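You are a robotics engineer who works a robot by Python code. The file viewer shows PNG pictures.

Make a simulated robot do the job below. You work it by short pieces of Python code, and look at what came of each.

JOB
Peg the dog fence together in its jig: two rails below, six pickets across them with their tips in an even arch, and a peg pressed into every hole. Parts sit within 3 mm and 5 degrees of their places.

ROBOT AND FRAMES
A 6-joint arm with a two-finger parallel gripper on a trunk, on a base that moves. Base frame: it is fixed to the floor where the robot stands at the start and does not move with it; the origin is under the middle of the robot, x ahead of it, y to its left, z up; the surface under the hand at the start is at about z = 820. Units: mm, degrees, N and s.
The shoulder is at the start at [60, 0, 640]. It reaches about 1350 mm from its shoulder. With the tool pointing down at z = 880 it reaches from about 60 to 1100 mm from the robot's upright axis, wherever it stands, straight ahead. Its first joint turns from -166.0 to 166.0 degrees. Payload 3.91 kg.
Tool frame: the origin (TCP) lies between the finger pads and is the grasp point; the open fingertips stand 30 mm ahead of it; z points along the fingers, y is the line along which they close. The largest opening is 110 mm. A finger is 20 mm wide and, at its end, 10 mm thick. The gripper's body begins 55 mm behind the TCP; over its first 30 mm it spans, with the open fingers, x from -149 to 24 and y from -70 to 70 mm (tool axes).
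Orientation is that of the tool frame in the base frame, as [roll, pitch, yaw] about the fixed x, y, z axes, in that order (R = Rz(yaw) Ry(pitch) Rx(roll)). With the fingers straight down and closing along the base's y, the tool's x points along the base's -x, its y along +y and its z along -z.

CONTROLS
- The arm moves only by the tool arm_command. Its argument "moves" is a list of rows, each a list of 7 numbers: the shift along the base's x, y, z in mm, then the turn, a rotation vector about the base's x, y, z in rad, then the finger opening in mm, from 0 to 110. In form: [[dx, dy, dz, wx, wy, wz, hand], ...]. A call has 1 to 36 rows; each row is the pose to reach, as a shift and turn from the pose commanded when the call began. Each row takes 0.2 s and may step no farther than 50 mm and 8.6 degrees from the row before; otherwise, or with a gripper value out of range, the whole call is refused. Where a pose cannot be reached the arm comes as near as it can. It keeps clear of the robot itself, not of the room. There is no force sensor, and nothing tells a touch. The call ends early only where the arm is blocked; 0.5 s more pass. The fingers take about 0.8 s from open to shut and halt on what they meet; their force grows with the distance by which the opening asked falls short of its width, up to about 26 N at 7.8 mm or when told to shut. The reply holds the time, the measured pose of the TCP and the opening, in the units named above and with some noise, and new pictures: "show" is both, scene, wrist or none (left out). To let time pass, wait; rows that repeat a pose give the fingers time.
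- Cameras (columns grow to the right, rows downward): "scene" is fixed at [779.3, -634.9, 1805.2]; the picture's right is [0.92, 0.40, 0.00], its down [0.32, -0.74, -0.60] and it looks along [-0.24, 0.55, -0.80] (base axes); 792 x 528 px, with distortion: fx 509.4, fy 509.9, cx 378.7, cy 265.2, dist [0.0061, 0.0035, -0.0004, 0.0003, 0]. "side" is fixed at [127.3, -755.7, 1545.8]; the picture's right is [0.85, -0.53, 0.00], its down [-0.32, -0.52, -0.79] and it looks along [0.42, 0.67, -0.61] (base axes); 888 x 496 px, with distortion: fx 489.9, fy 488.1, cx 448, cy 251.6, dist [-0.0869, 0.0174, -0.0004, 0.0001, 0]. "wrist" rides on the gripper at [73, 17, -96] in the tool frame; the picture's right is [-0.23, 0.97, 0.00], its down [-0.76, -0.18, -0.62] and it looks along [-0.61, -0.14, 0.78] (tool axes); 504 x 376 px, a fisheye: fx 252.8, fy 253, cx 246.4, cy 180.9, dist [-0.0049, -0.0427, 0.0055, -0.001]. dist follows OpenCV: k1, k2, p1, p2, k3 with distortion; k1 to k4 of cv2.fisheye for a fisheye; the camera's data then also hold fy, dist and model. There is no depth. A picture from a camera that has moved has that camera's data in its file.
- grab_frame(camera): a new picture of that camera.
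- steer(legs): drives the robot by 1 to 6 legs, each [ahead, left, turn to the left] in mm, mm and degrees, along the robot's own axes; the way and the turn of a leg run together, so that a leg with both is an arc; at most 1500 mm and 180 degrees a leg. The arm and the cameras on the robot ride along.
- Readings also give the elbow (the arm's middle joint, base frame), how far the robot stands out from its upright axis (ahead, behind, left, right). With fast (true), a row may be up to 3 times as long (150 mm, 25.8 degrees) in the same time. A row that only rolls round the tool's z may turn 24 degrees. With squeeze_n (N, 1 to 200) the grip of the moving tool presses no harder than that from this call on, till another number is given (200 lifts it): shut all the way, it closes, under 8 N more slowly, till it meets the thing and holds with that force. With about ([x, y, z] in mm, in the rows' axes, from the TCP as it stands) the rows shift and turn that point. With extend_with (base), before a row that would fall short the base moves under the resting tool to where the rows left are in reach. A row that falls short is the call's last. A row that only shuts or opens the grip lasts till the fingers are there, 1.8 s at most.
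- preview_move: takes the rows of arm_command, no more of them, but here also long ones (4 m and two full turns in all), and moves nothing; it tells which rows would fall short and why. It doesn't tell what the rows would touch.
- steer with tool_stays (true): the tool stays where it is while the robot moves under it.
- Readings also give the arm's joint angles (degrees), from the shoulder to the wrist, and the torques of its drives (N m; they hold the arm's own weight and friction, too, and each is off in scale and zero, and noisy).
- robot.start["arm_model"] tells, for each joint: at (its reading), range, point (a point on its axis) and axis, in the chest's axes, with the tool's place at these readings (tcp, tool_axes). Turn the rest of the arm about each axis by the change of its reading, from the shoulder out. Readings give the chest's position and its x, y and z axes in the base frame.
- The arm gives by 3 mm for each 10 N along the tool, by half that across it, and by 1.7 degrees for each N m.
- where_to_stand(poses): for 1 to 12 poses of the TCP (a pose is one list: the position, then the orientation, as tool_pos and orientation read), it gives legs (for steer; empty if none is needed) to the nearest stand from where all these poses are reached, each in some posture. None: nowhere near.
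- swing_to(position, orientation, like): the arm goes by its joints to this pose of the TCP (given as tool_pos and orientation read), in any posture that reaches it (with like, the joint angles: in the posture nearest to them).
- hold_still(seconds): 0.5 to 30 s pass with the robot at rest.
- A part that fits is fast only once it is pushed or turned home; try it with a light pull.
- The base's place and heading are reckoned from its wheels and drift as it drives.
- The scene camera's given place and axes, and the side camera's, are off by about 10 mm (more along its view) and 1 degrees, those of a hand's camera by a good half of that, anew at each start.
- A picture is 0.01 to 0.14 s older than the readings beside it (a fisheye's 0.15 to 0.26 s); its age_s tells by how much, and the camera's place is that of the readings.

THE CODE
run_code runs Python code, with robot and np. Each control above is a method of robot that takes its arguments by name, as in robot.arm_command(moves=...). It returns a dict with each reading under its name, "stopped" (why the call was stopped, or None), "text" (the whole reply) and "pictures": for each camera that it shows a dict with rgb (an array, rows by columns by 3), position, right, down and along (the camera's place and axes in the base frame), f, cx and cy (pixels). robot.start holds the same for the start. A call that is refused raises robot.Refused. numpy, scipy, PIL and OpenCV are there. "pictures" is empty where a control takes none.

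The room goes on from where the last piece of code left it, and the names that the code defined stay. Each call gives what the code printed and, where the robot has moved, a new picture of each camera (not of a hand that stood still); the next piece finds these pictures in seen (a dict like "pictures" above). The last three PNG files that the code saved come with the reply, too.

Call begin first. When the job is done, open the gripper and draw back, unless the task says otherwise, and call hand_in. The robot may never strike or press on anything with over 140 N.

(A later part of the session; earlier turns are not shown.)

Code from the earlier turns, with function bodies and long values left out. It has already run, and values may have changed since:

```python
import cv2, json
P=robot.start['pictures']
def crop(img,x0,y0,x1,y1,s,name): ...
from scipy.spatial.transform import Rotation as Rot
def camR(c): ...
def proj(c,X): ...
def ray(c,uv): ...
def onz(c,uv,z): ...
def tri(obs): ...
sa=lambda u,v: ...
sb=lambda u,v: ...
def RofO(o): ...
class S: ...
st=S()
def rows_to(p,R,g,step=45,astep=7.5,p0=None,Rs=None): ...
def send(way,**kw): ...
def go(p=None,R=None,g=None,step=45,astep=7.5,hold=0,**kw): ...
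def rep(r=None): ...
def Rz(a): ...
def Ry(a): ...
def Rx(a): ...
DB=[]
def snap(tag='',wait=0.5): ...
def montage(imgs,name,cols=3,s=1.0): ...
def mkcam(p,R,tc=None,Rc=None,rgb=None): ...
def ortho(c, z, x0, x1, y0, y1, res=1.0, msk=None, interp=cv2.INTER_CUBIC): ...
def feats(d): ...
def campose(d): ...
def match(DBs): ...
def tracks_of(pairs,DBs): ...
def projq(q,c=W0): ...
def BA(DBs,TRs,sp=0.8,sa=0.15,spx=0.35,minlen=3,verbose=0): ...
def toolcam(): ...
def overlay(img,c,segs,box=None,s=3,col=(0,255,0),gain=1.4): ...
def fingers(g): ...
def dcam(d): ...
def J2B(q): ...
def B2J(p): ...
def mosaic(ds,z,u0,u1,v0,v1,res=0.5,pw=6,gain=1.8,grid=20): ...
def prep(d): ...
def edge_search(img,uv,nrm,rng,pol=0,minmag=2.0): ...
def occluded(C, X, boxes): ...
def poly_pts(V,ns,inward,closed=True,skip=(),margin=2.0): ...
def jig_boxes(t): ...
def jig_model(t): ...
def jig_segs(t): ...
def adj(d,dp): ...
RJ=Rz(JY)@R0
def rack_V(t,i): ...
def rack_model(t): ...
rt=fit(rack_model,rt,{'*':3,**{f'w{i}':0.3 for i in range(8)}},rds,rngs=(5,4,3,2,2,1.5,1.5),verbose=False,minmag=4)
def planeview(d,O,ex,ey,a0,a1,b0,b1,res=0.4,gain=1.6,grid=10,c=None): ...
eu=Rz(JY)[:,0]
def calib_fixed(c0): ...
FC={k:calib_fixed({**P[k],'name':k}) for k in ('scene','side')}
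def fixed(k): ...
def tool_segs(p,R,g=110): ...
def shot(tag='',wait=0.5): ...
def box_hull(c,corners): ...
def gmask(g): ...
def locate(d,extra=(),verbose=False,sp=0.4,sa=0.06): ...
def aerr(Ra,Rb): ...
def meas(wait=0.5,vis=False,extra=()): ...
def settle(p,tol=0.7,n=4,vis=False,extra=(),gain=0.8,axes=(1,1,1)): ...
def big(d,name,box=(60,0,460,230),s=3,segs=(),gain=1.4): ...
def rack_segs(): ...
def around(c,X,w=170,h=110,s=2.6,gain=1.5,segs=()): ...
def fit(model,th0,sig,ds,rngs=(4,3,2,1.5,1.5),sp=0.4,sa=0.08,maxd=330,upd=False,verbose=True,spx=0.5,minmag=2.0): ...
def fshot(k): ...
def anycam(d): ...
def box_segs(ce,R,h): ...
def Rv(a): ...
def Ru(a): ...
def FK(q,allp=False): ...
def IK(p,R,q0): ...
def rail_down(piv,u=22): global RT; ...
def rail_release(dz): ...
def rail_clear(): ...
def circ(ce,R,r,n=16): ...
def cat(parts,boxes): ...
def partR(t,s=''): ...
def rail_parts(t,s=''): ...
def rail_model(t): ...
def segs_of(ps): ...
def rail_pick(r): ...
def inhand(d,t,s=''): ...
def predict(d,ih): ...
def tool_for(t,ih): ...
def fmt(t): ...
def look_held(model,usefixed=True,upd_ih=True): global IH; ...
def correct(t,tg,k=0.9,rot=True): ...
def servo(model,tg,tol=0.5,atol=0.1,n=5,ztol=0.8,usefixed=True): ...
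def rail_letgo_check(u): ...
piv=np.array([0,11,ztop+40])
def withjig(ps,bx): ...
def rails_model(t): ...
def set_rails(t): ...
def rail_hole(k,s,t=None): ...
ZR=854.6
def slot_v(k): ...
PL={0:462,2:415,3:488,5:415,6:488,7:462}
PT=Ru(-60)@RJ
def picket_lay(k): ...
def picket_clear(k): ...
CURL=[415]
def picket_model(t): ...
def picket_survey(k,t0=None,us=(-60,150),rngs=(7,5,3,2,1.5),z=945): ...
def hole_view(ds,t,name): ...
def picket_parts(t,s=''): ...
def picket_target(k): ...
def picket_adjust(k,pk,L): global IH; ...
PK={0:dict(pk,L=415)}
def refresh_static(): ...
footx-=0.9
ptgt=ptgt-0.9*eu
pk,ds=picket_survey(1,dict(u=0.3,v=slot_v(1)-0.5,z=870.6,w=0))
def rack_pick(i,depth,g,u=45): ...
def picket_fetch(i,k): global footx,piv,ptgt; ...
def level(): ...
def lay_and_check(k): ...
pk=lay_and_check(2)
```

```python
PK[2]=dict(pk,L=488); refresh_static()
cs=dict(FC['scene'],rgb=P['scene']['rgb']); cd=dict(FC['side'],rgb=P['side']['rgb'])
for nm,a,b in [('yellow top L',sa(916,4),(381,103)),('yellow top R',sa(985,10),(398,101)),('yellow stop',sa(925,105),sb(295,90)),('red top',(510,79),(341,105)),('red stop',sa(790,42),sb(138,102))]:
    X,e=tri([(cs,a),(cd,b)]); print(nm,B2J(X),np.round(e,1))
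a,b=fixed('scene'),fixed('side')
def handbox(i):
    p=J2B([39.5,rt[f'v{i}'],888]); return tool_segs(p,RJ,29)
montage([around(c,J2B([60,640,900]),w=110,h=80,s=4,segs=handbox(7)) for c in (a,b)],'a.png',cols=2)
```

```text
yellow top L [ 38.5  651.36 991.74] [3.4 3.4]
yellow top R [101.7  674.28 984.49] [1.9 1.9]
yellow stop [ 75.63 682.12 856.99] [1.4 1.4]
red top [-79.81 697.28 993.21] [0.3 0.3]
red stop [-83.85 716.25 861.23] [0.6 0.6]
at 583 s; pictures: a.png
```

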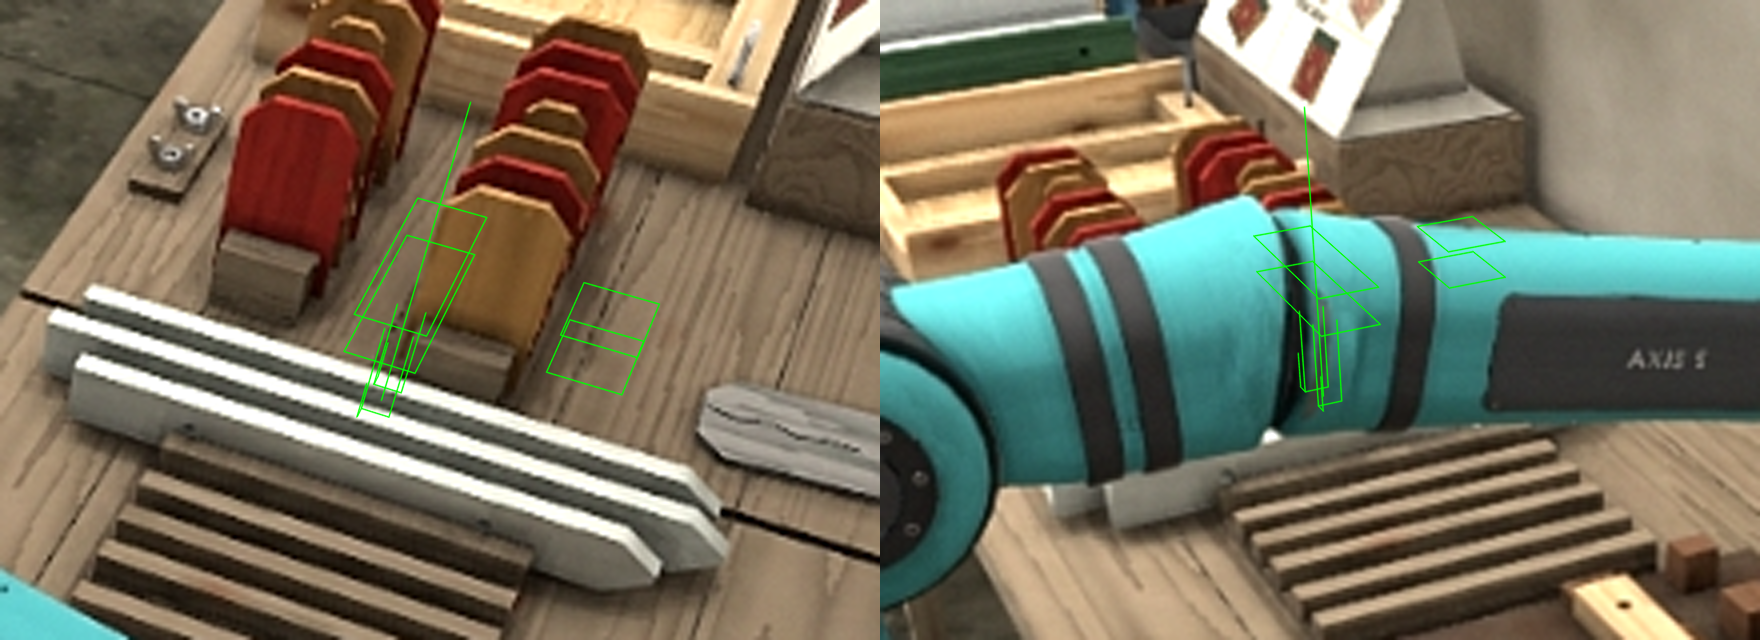

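```python
def zoom(img,x0,y0,x1,y1,s,gain=1.4,grid=10):
    im=cv2.resize(np.clip(img[y0:y1,x0:x1].astype(float)*gain,0,255).astype(np.uint8),None,fx=s,fy=s,interpolation=cv2.INTER_CUBIC)
    for x in range((x0//grid+1)*grid,x1,grid):
        X=int((x-x0+.5)*s); cv2.putText(im,str(x),(X-12,10),0,0.35,(0,255,255),1)
        for y in range((y0//grid+1)*grid,y1,grid): cv2.circle(im,(X,int((y-y0+.5)*s)),1,(0,255,255),-1)
    for y in range((y0//grid+1)*grid,y1,grid): cv2.putText(im,str(y),(0,int((y-y0+.5)*s)+4),0,0.35,(0,255,255),1)
    return im
montage([zoom(P['scene']['rgb'],480,60,610,170,6),zoom(P['side']['rgb'],300,60,430,170,6)],'a.png',cols=2)
```

```text
at 583 s; pictures: a.png
```

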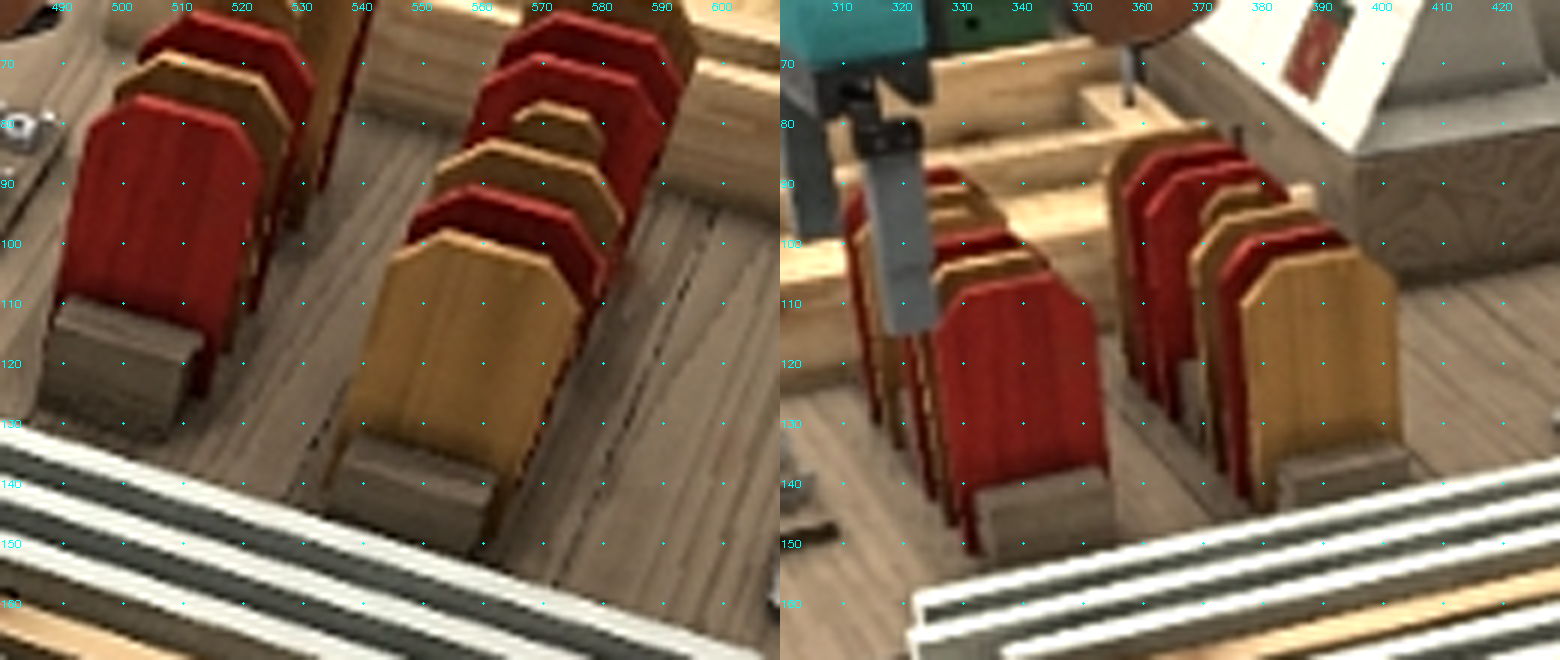

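```python
for nm,a,b in [('y TL',(553,99),(382.5,103)),('y TR',(570,103),(396,101.5)),('y shoulderL',(544,103),(376.5,109.5)),('y shoulderR',(576,111),(402,106.5)),('r TL',(502,76.5),(330,107.5)),('r TR',(517,79.5),(345,105.3)),('y stop L',(537,136),(383,138.5)),('y stop R',(561,142),(404,135.5))]:
    X,e=tri([(cs,a),(cd,b)]); print(nm,B2J(X),np.round(e,1))
```

```text
y TL [ 50.79 676.64 983.38] [0.8 0.8]
y TR [ 97.24 679.87 981.14] [1.2 1.2]
y shoulderL [ 30.23 679.06 963.64] [1.7 1.7]
y shoulderR [119.04 684.96 959.01] [1.6 1.6]
r TL [-109.12  720.87  980.89] [1.9 1.9]
r TR [-63.22 715.03 984.56] [1.2 1.2]
y stop L [ 39.77 663.29 866.27] [2.3 2.3]
y stop R [110.85 660.06 867.64] [2.1 2.1]
at 583 s; pictures: none, as the robot has not moved
```

```python
d=picket_fetch(6,3)
```

```text
gap 15.7 at [ 39.72 555.11 887.75]
ang [ 0.06 -0.02  0.15]
t 610.6 pos [684.1, 49.0, 921.7] err [ 1.6  -0.21  0.2 ] aerr [ 0.1  -0.01  0.14] gap 15.7 q [-19.6, 10.6, 0.0, 104.1, -53.0, 95.8, 33.2] tq [-2.25, -40.13, -0.3, -19.97, -1.08, 0.49, 0.41]
at 611 s; pictures: scene, wrist, side, a.png
```

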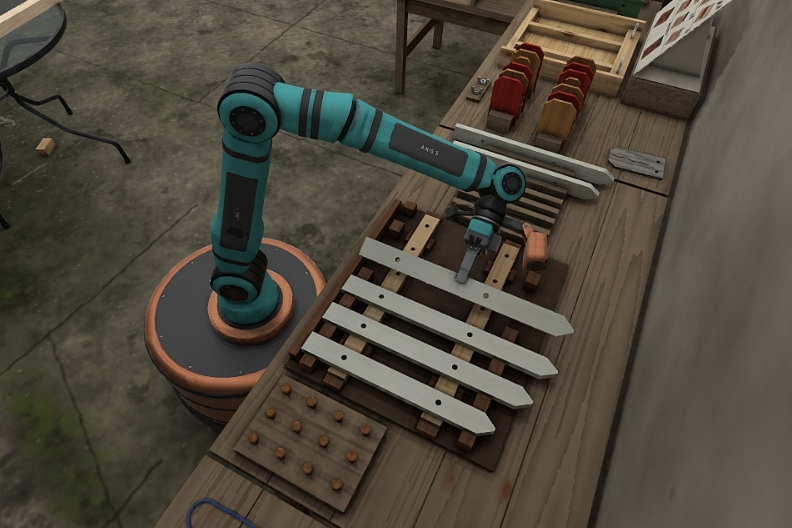

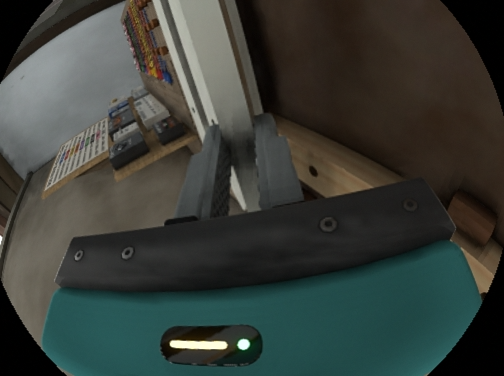

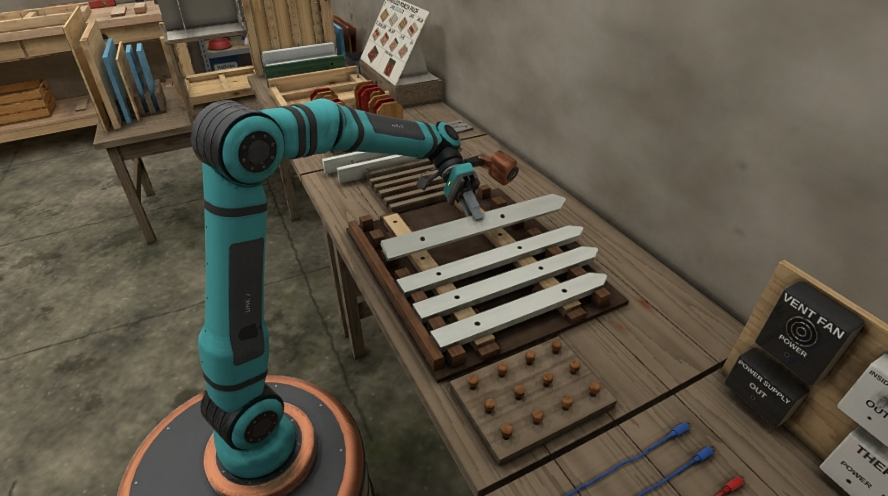

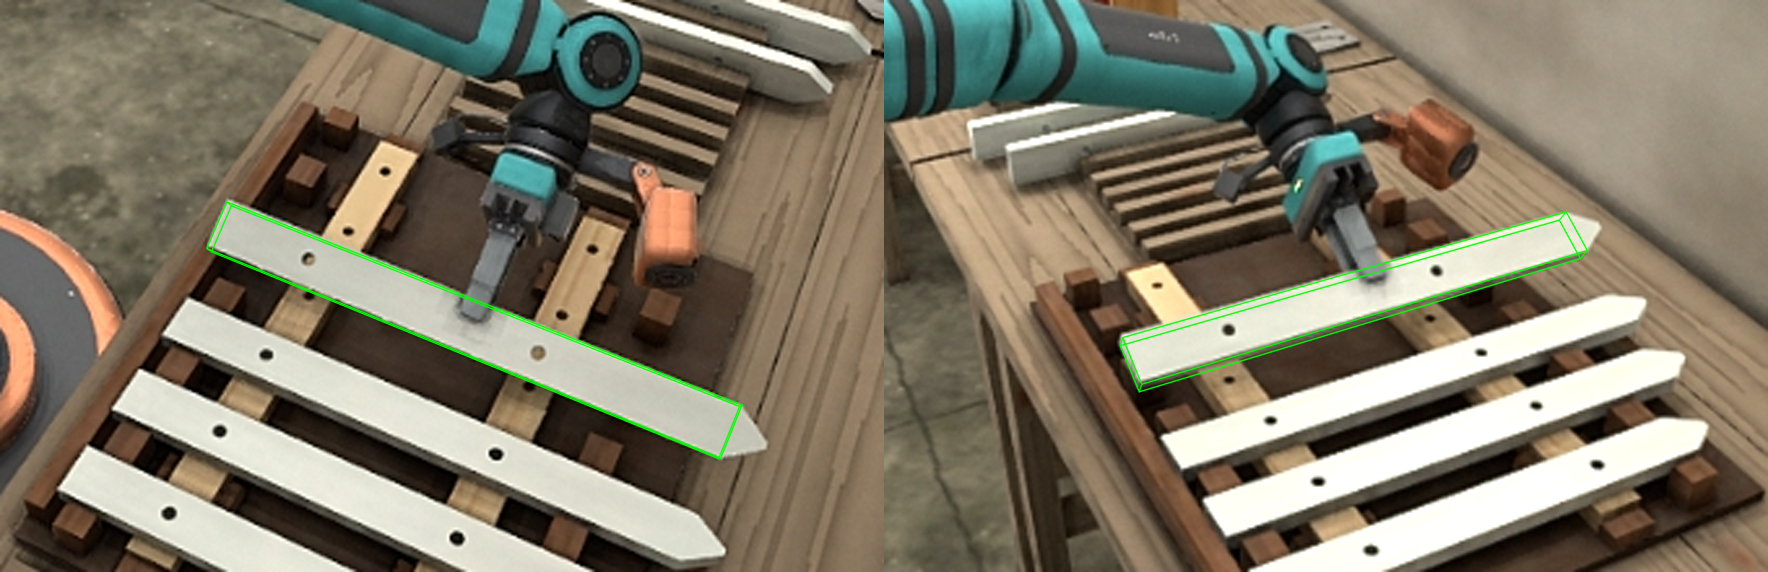

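```python
pk=lay_and_check(3)
```

```text
pivot [array([-194.89,  -15.78,    0.73]), array([ 43.82, -15.1 ,   0.68]), array([180.11, -14.71,   0.65])]
contact pt [42.77 23.05 -2.16] tip z 835.5609551875905 gap 73.9
t 624.2 pos [682.4, 34.9, 892.3] err [ 0.83 -0.74  1.18] aerr [-0.   -0.    0.14] gap 73.9 q [-18.6, 11.1, 0.0, 106.8, -53.3, 93.1, 35.3] tq [-2.23, -39.2, -0.42, -18.95, -0.79, 0.26, 0.41]
n 925 med 0.10 u=-0.33(0.15) v=41.81(0.10) z=870.64(0.26) w=-0.03(0.04)
target u=-0.10 v=41.52 z=870.60 w=0.02
at 635 s; pictures: scene, wrist, side, a.png, b.png
```

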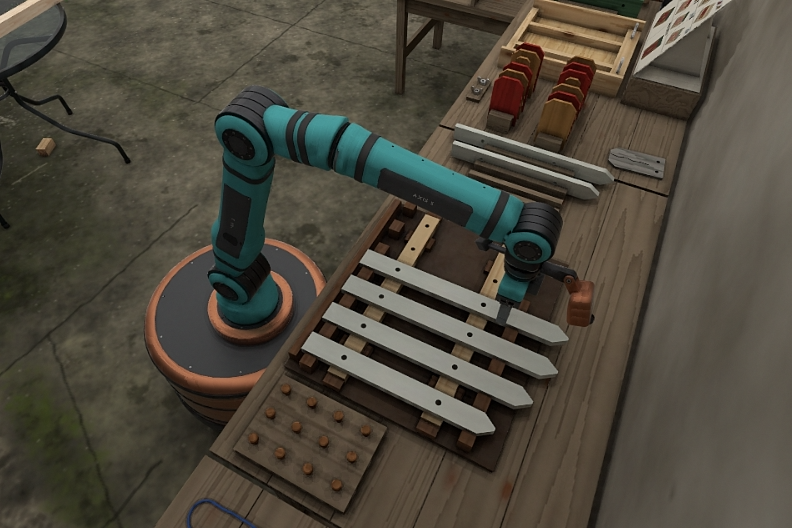

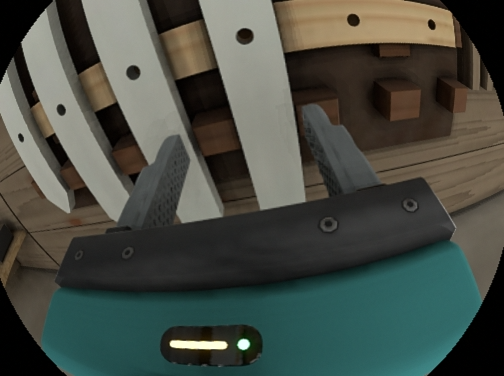

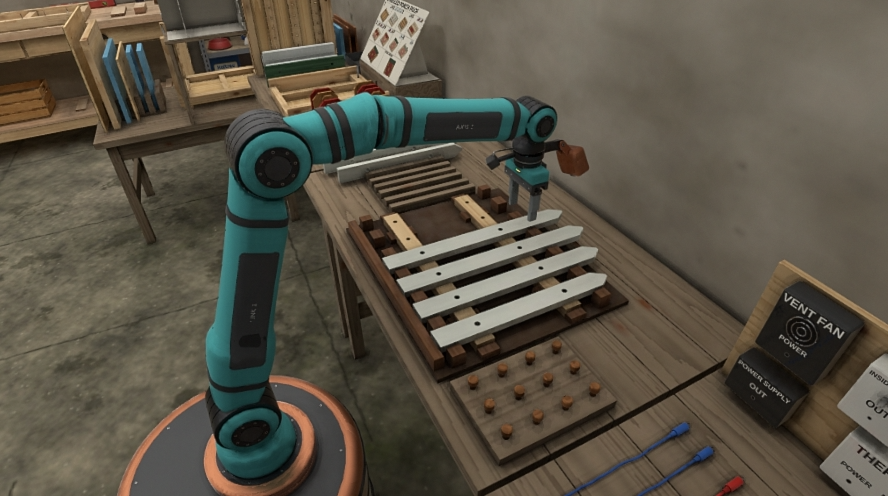

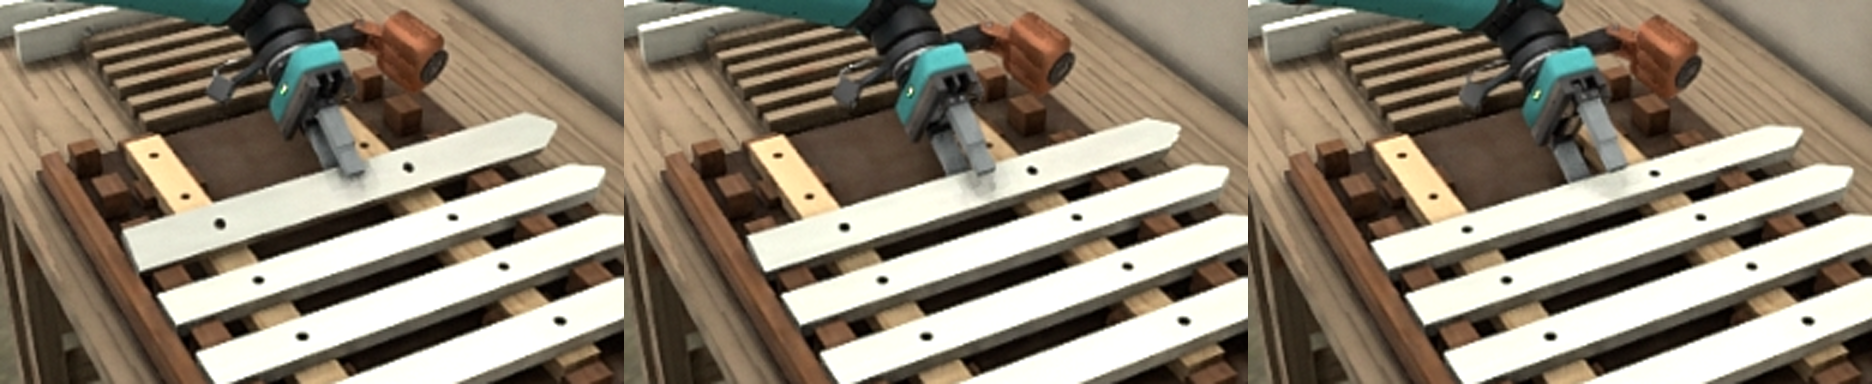

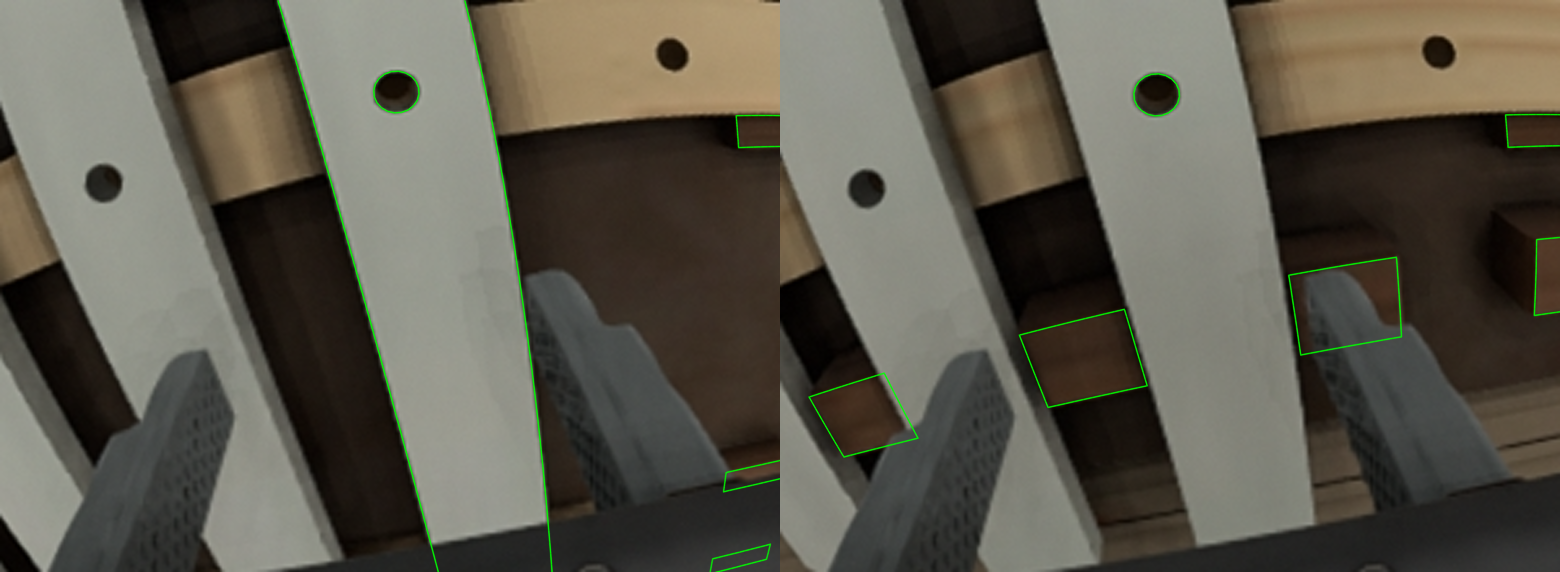

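```python
PK[3]=dict(pk,L=488); refresh_static()
go(np.r_[st.p[:2],990]); go(J2B([39.5,540,990]),RJ,g=29)
d=picket_fetch(7,4)
```

```text
gap 15.3 at [ 39.72 592.63 887.3 ]
ang [-0.06 -0.07  0.1 ]
t 668.3 pos [677.1, 135.0, 921.4] err [1.5  1.89 1.63] aerr [-0.1   0.01  0.14] gap 15.3 q [-26.4, 13.1, 0.0, 100.8, -49.7, 101.3, 36.6] tq [-2.23, -42.55, -0.42, -19.76, -1.0, 0.58, 0.47]
at 668 s; pictures: scene, wrist, side, a.png
```

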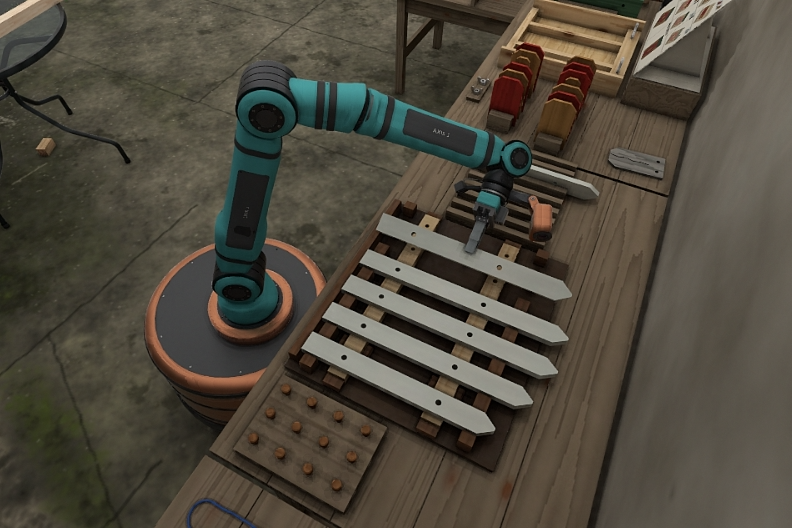

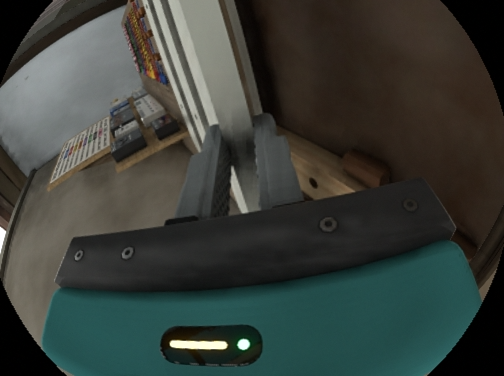

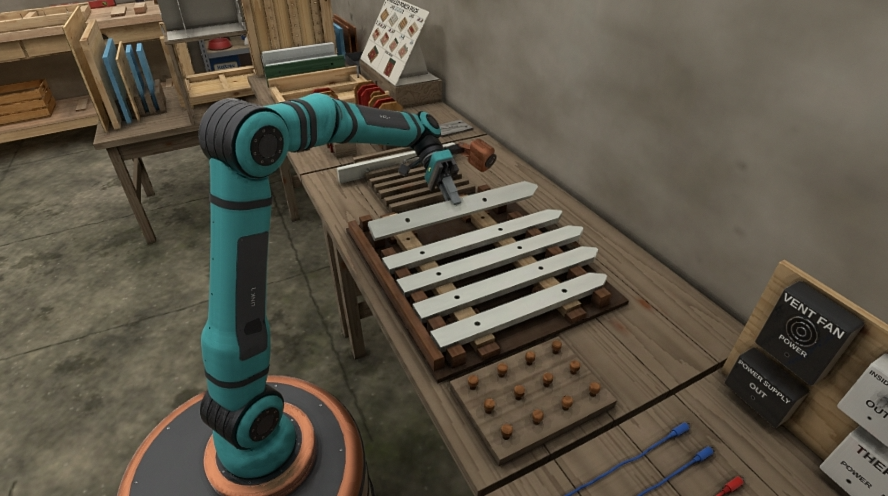

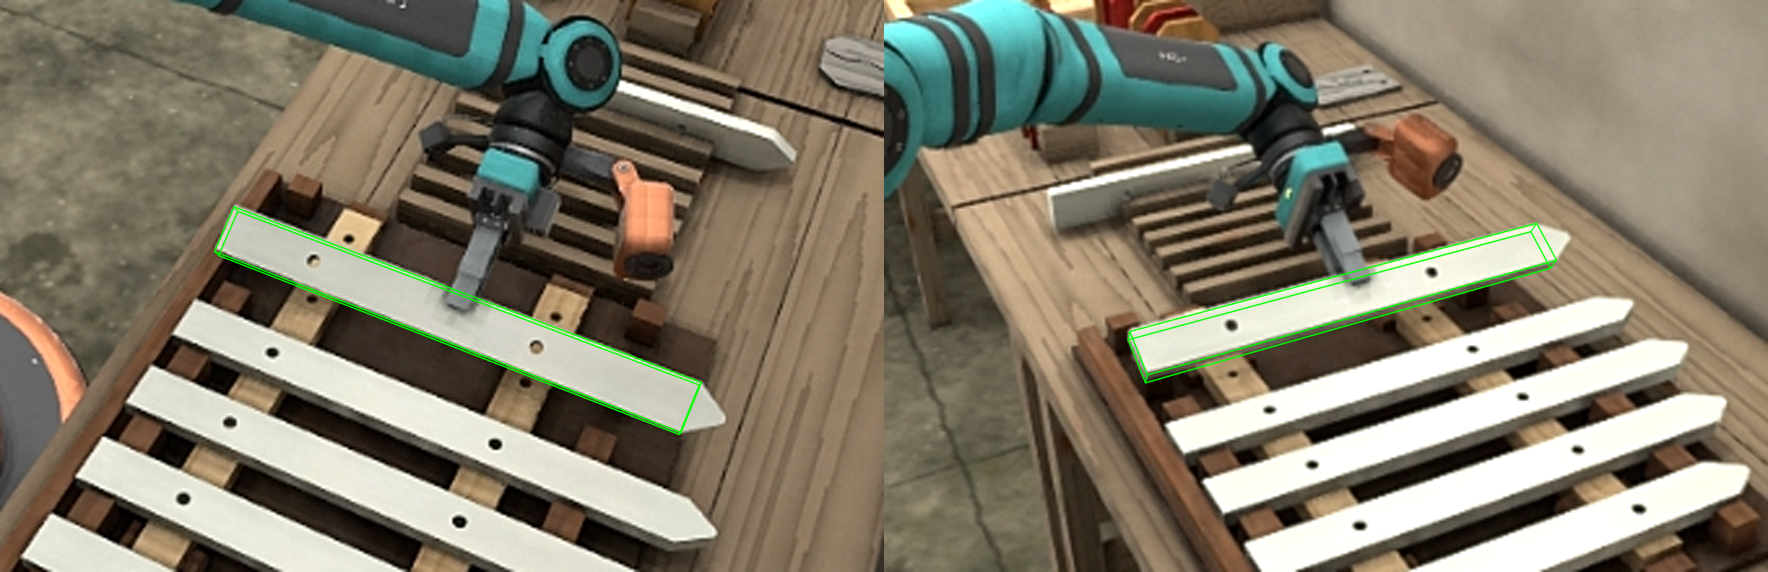

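```python
pk=lay_and_check(4)
for nm,a in [('divider',0)]:
    pass
```

```text
pivot [array([-194.4 ,  -17.18,    2.07]), array([ 31.22, -16.86,   2.2 ]), array([180.6 , -16.65,   2.29])]
contact pt [30.53 21.08 -1.57] tip z 836.2156276392129 gap 73.7
t 684.0 pos [676.6, 118.8, 891.6] err [ 2.44 -0.5   0.79] aerr [-0.1   0.01 -0.06] gap 73.7 q [-25.3, 13.4, 0.0, 103.8, -49.9, 98.4, 38.4] tq [-2.3, -41.51, -0.18, -18.94, -0.79, 0.41, 0.42]
n 839 med 0.11 u=-0.00(0.16) v=125.84(0.10) z=870.58(0.25) w=-0.02(0.04)
target u=-0.19 v=125.58 z=870.60 w=0.02
at 695 s; pictures: scene, wrist, side, a.png, b.png
```

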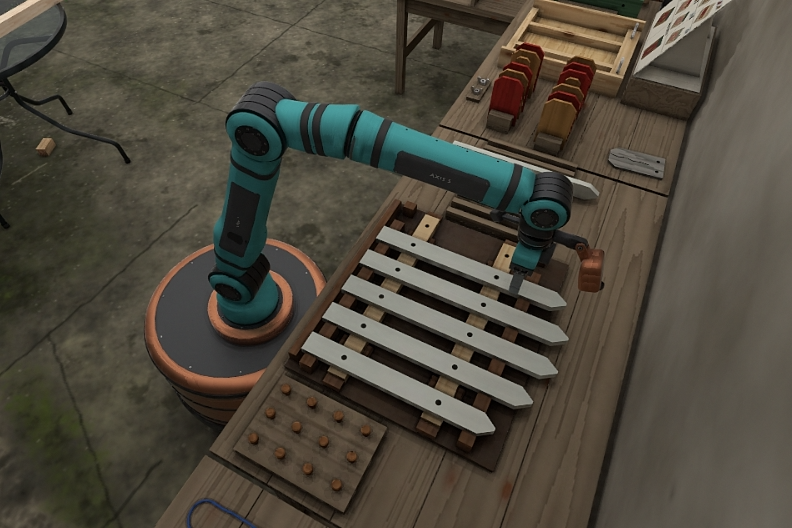

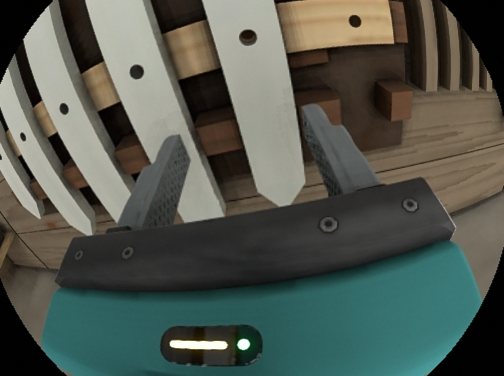

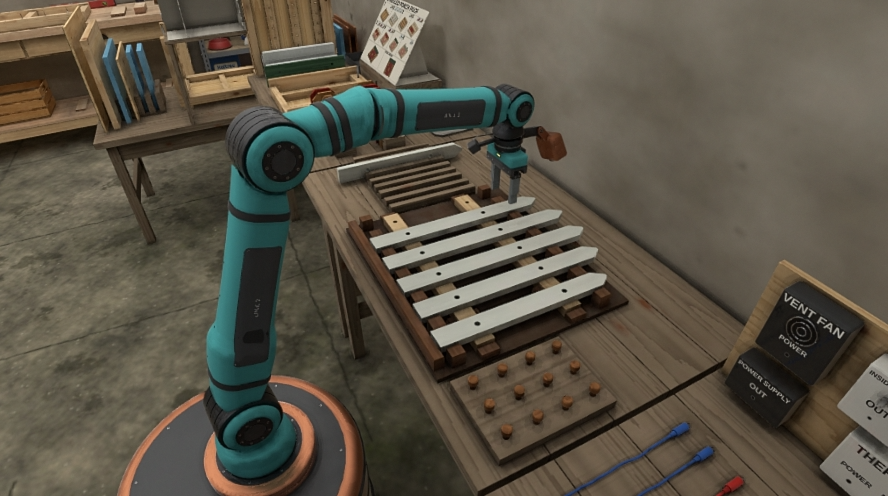

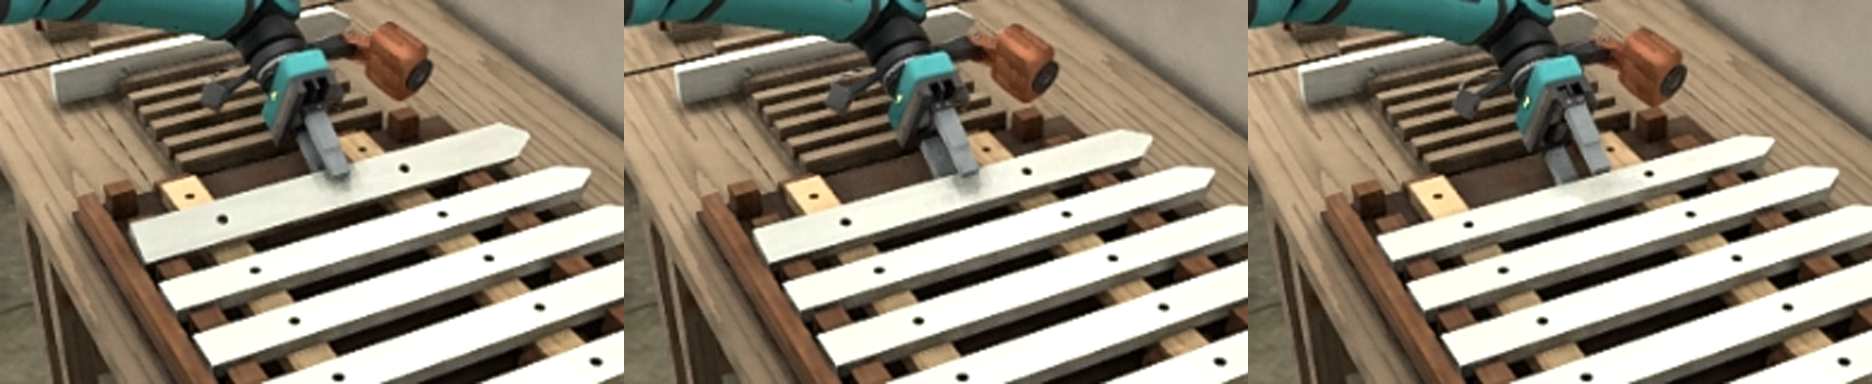

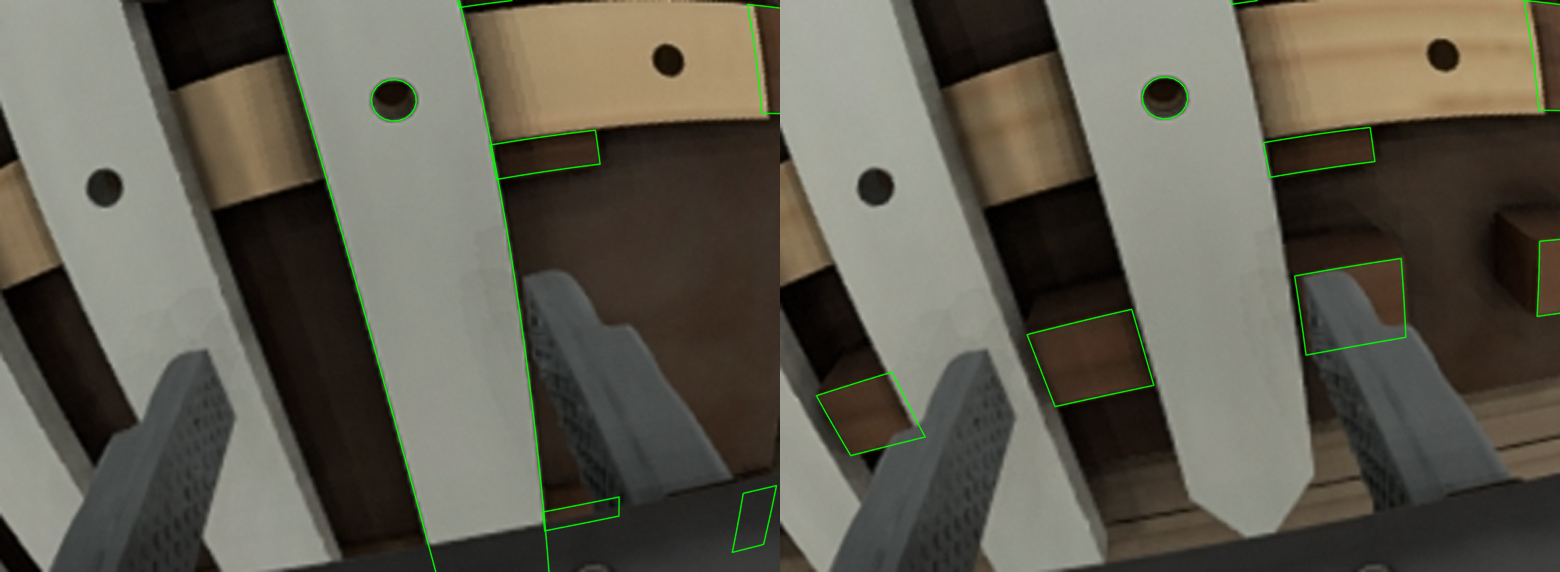

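```python
PK[4]=dict(pk,L=462); refresh_static()
ds=[]
for u,v in [(100,270),(100,370),(-30,330)]:
    go(J2B([u,v,965])); ds.append(shot('div'))
def div_model(t):
    ps=[];bx=[]
    for vc in (rt['v0']-19,(rt['v0']+rt['v1']-3)/2,(rt['v1']+rt['v2']+3)/2):
        V=J2B([[t['a'],vc-t['w']/2+t['o'],t['z']],[t['b'],vc-t['w']/2+t['o'],t['z']],[t['b'],vc+t['w']/2+t['o'],t['z']],[t['a'],vc+t['w']/2+t['o'],t['z']]])
        ps.append(poly_pts(V,[30,3,30,3],V.mean(0))+(1,))
    return withjig(ps,bx)
t=fit(div_model,dict(a=-85,b=175,w=18,o=0,z=848),{'*':4},ds,rngs=(6,4,3,2,1.5))
d=picket_fetch(5,5)
```

```text
n 983 med 0.15 a=-85.34(0.32) b=173.68(0.41) w=16.87(0.11) o=0.28(0.13) z=848.95(0.34)
gap 15.4 at [ 39.65 516.98 887.7 ]
ang [ 0.04 -0.01  0.08]
t 726.5 pos [660.9, 221.2, 920.9] err [2.79 1.41 1.26] aerr [-0.   -0.    0.04] gap 15.4 q [-33.0, 15.6, 0.0, 97.4, -46.2, 106.3, 40.0] tq [-2.35, -45.19, -0.3, -19.56, -0.95, 0.62, 0.4]
at 726 s; pictures: scene, wrist, side, a.png
```

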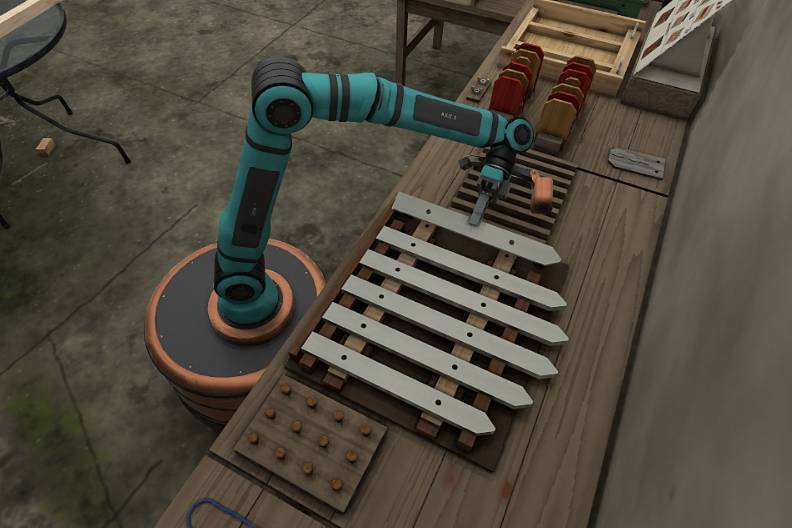

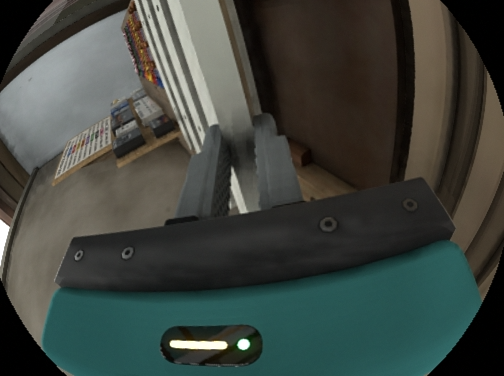

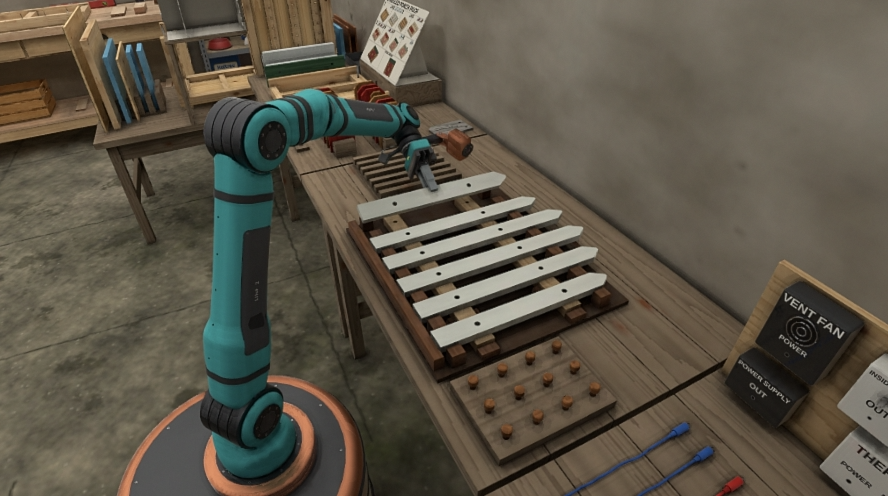

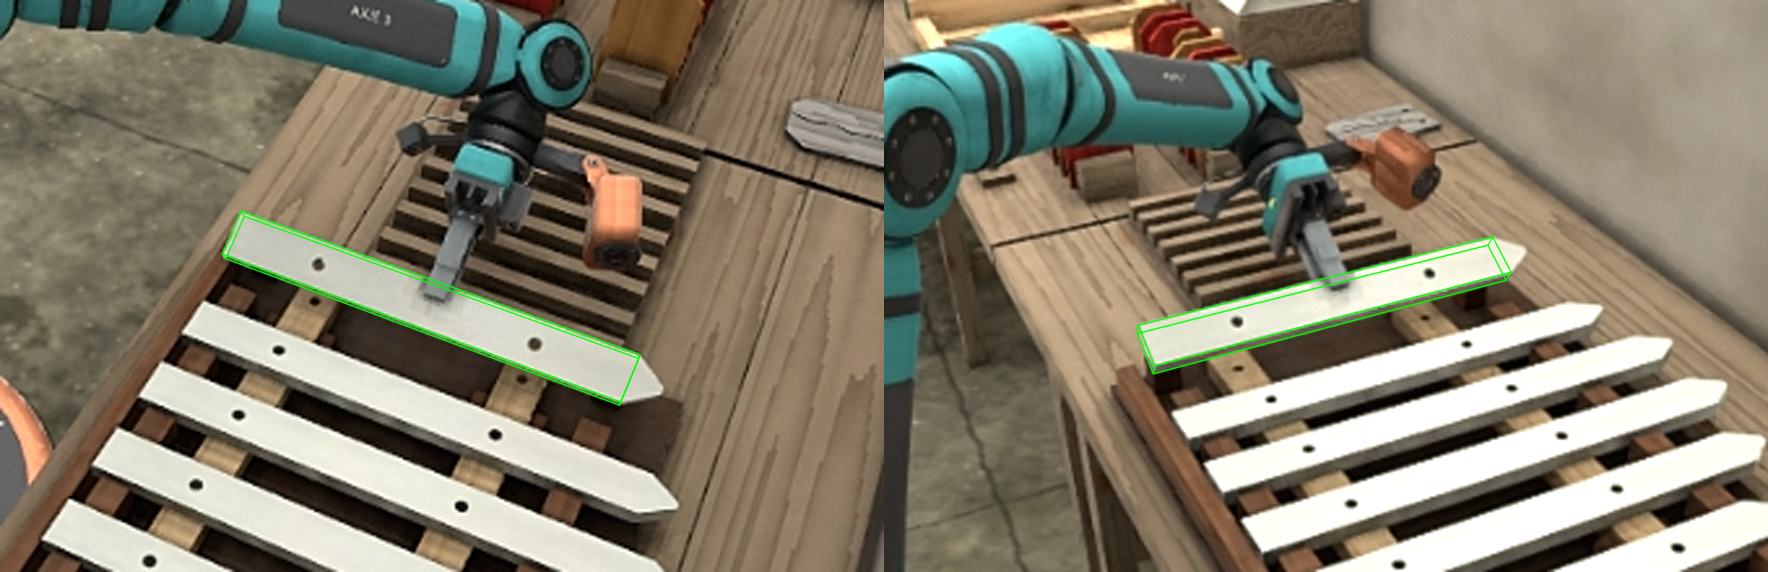

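```python
pk=lay_and_check(5)
```

```text
pivot [array([-195.24,  -15.76,    1.62]), array([  7.05, -15.55,   1.61]), array([179.76, -15.37,   1.61])]
contact pt [ 7.94 22.75 -2.15] tip z 835.4425867395048 gap 73.3
t 740.4 pos [659.9, 205.6, 890.9] err [ 2.73 -0.62  0.11] aerr [0.01 0.1  0.04] gap 73.3 q [-32.1, 15.9, 0.0, 100.3, -46.1, 103.6, 41.8] tq [-2.36, -43.65, -0.32, -18.85, -0.71, 0.38, 0.41]
n 812 med 0.12 u=0.40(0.16) v=209.61(0.10) z=870.49(0.25) w=0.00(0.05)
target u=-0.28 v=209.63 z=870.60 w=0.02
at 751 s; pictures: scene, wrist, side, a.png, b.png
```

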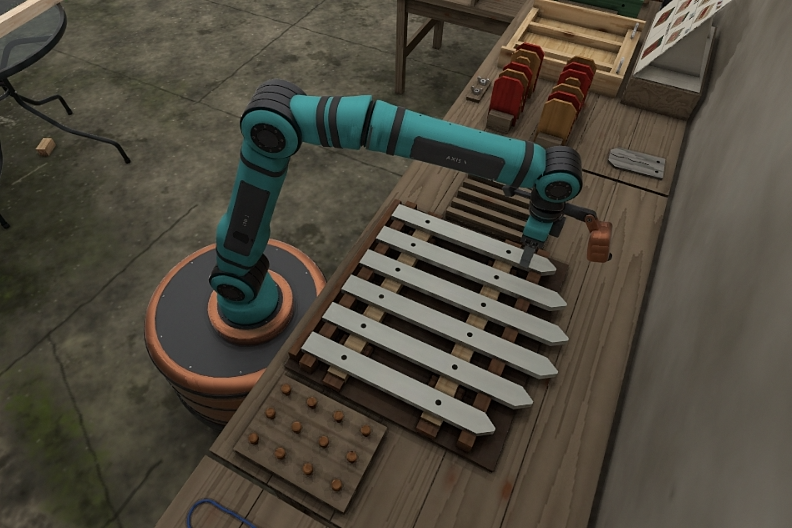

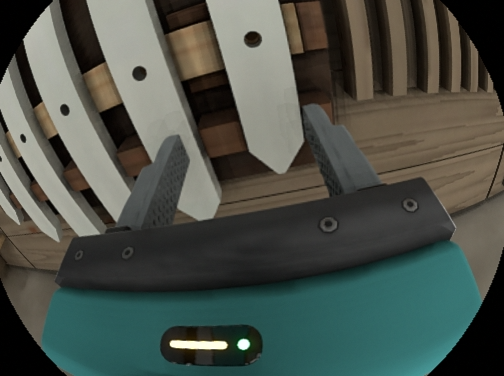

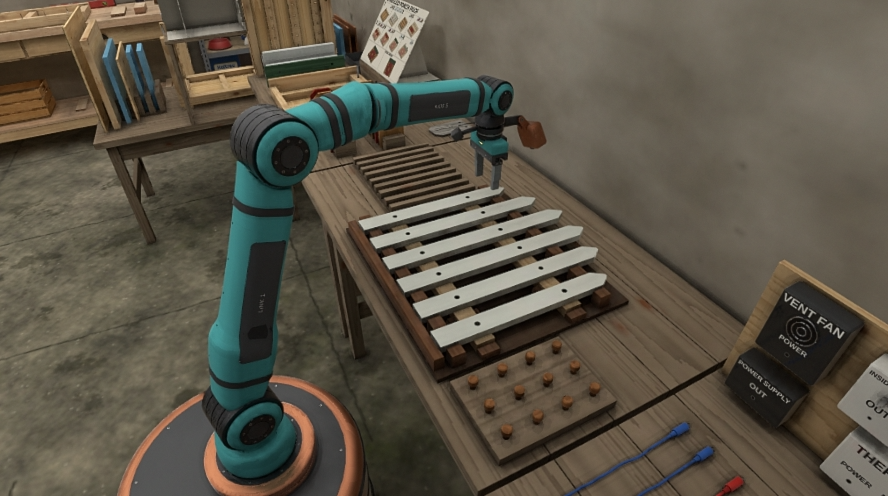

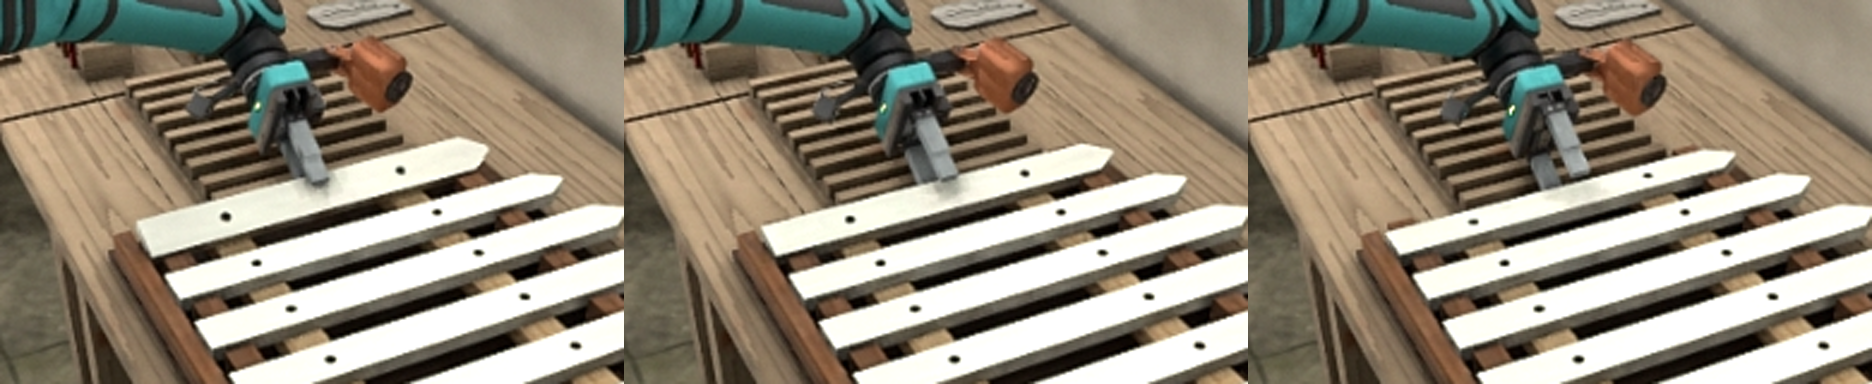

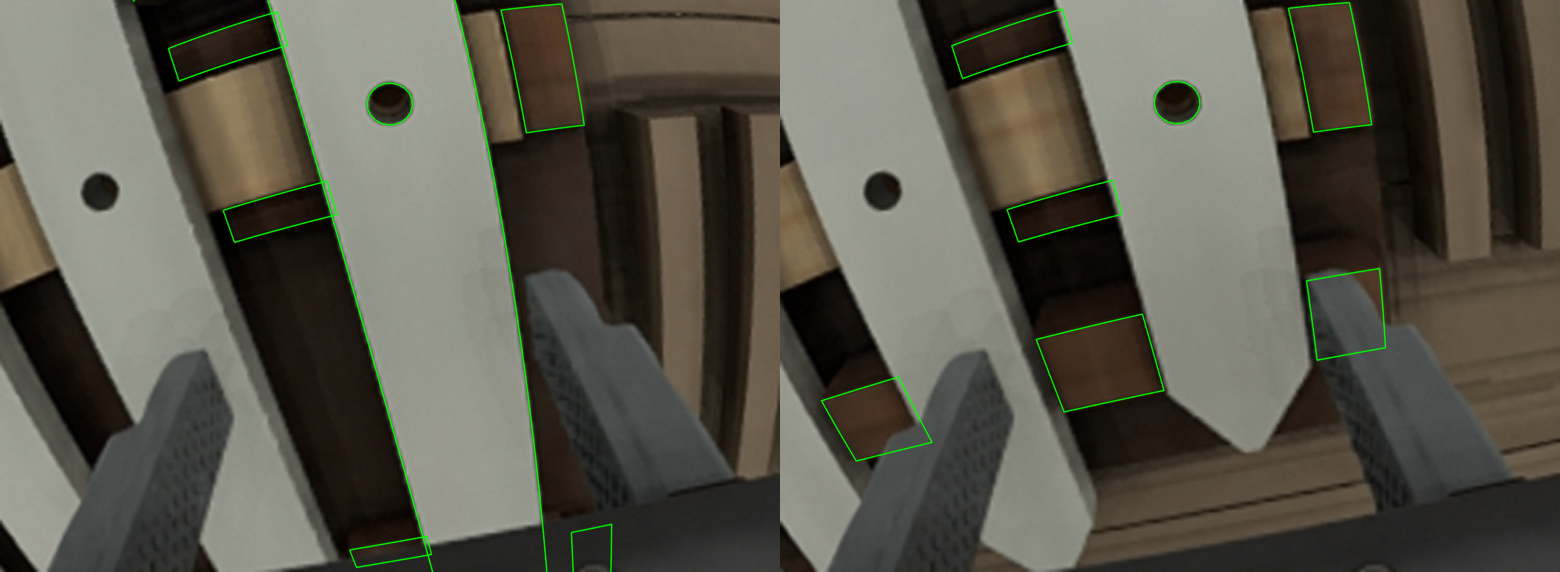

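```python
pk,ds=picket_adjust(5,pk,415)
PK[5]=dict(pk,L=415); refresh_static()
go(np.r_[st.p[:2],960])
pds=[]
for u,v,z in [(-20,-330,945),(-20,-430,935),(-140,-430,925),(-140,-330,925),(-80,-380,915)]:
    go(J2B([u,v,z]),RJ,g=70); pds.append(shot('peg'))
montage([cv2.resize(np.clip(d['c']['rgb'][:220,90:410]*1.5,0,255).astype(np.uint8),None,fx=2,fy=2,interpolation=cv2.INTER_CUBIC) for d in pds]+[cv2.resize(np.clip(DB[-1]['c']['rgb'][20:130,170:330]*1.5,0,255).astype(np.uint8),None,fx=4,fy=4,interpolation=cv2.INTER_CUBIC)],'a.png',cols=3)
```

```text
gap 44.4
n 3577 med 0.10 u=0.40(0.05) v=210.79(0.17) z=870.56(0.09) w=-0.07(0.11)
   u=-0.24 v=209.87 z=870.56 w=-0.08 rx=0.04 ry=0.01
   u=-0.26 v=209.64 z=871.61 w=-0.09 rx=0.06 ry=0.07
n 818 med 0.12 u=0.28(0.16) v=209.55(0.09) z=870.45(0.25) w=-0.02(0.05)
target u=-0.28 v=209.63 z=870.60 w=0.02
at 783 s; pictures: scene, wrist, side, b.png, a.png
```

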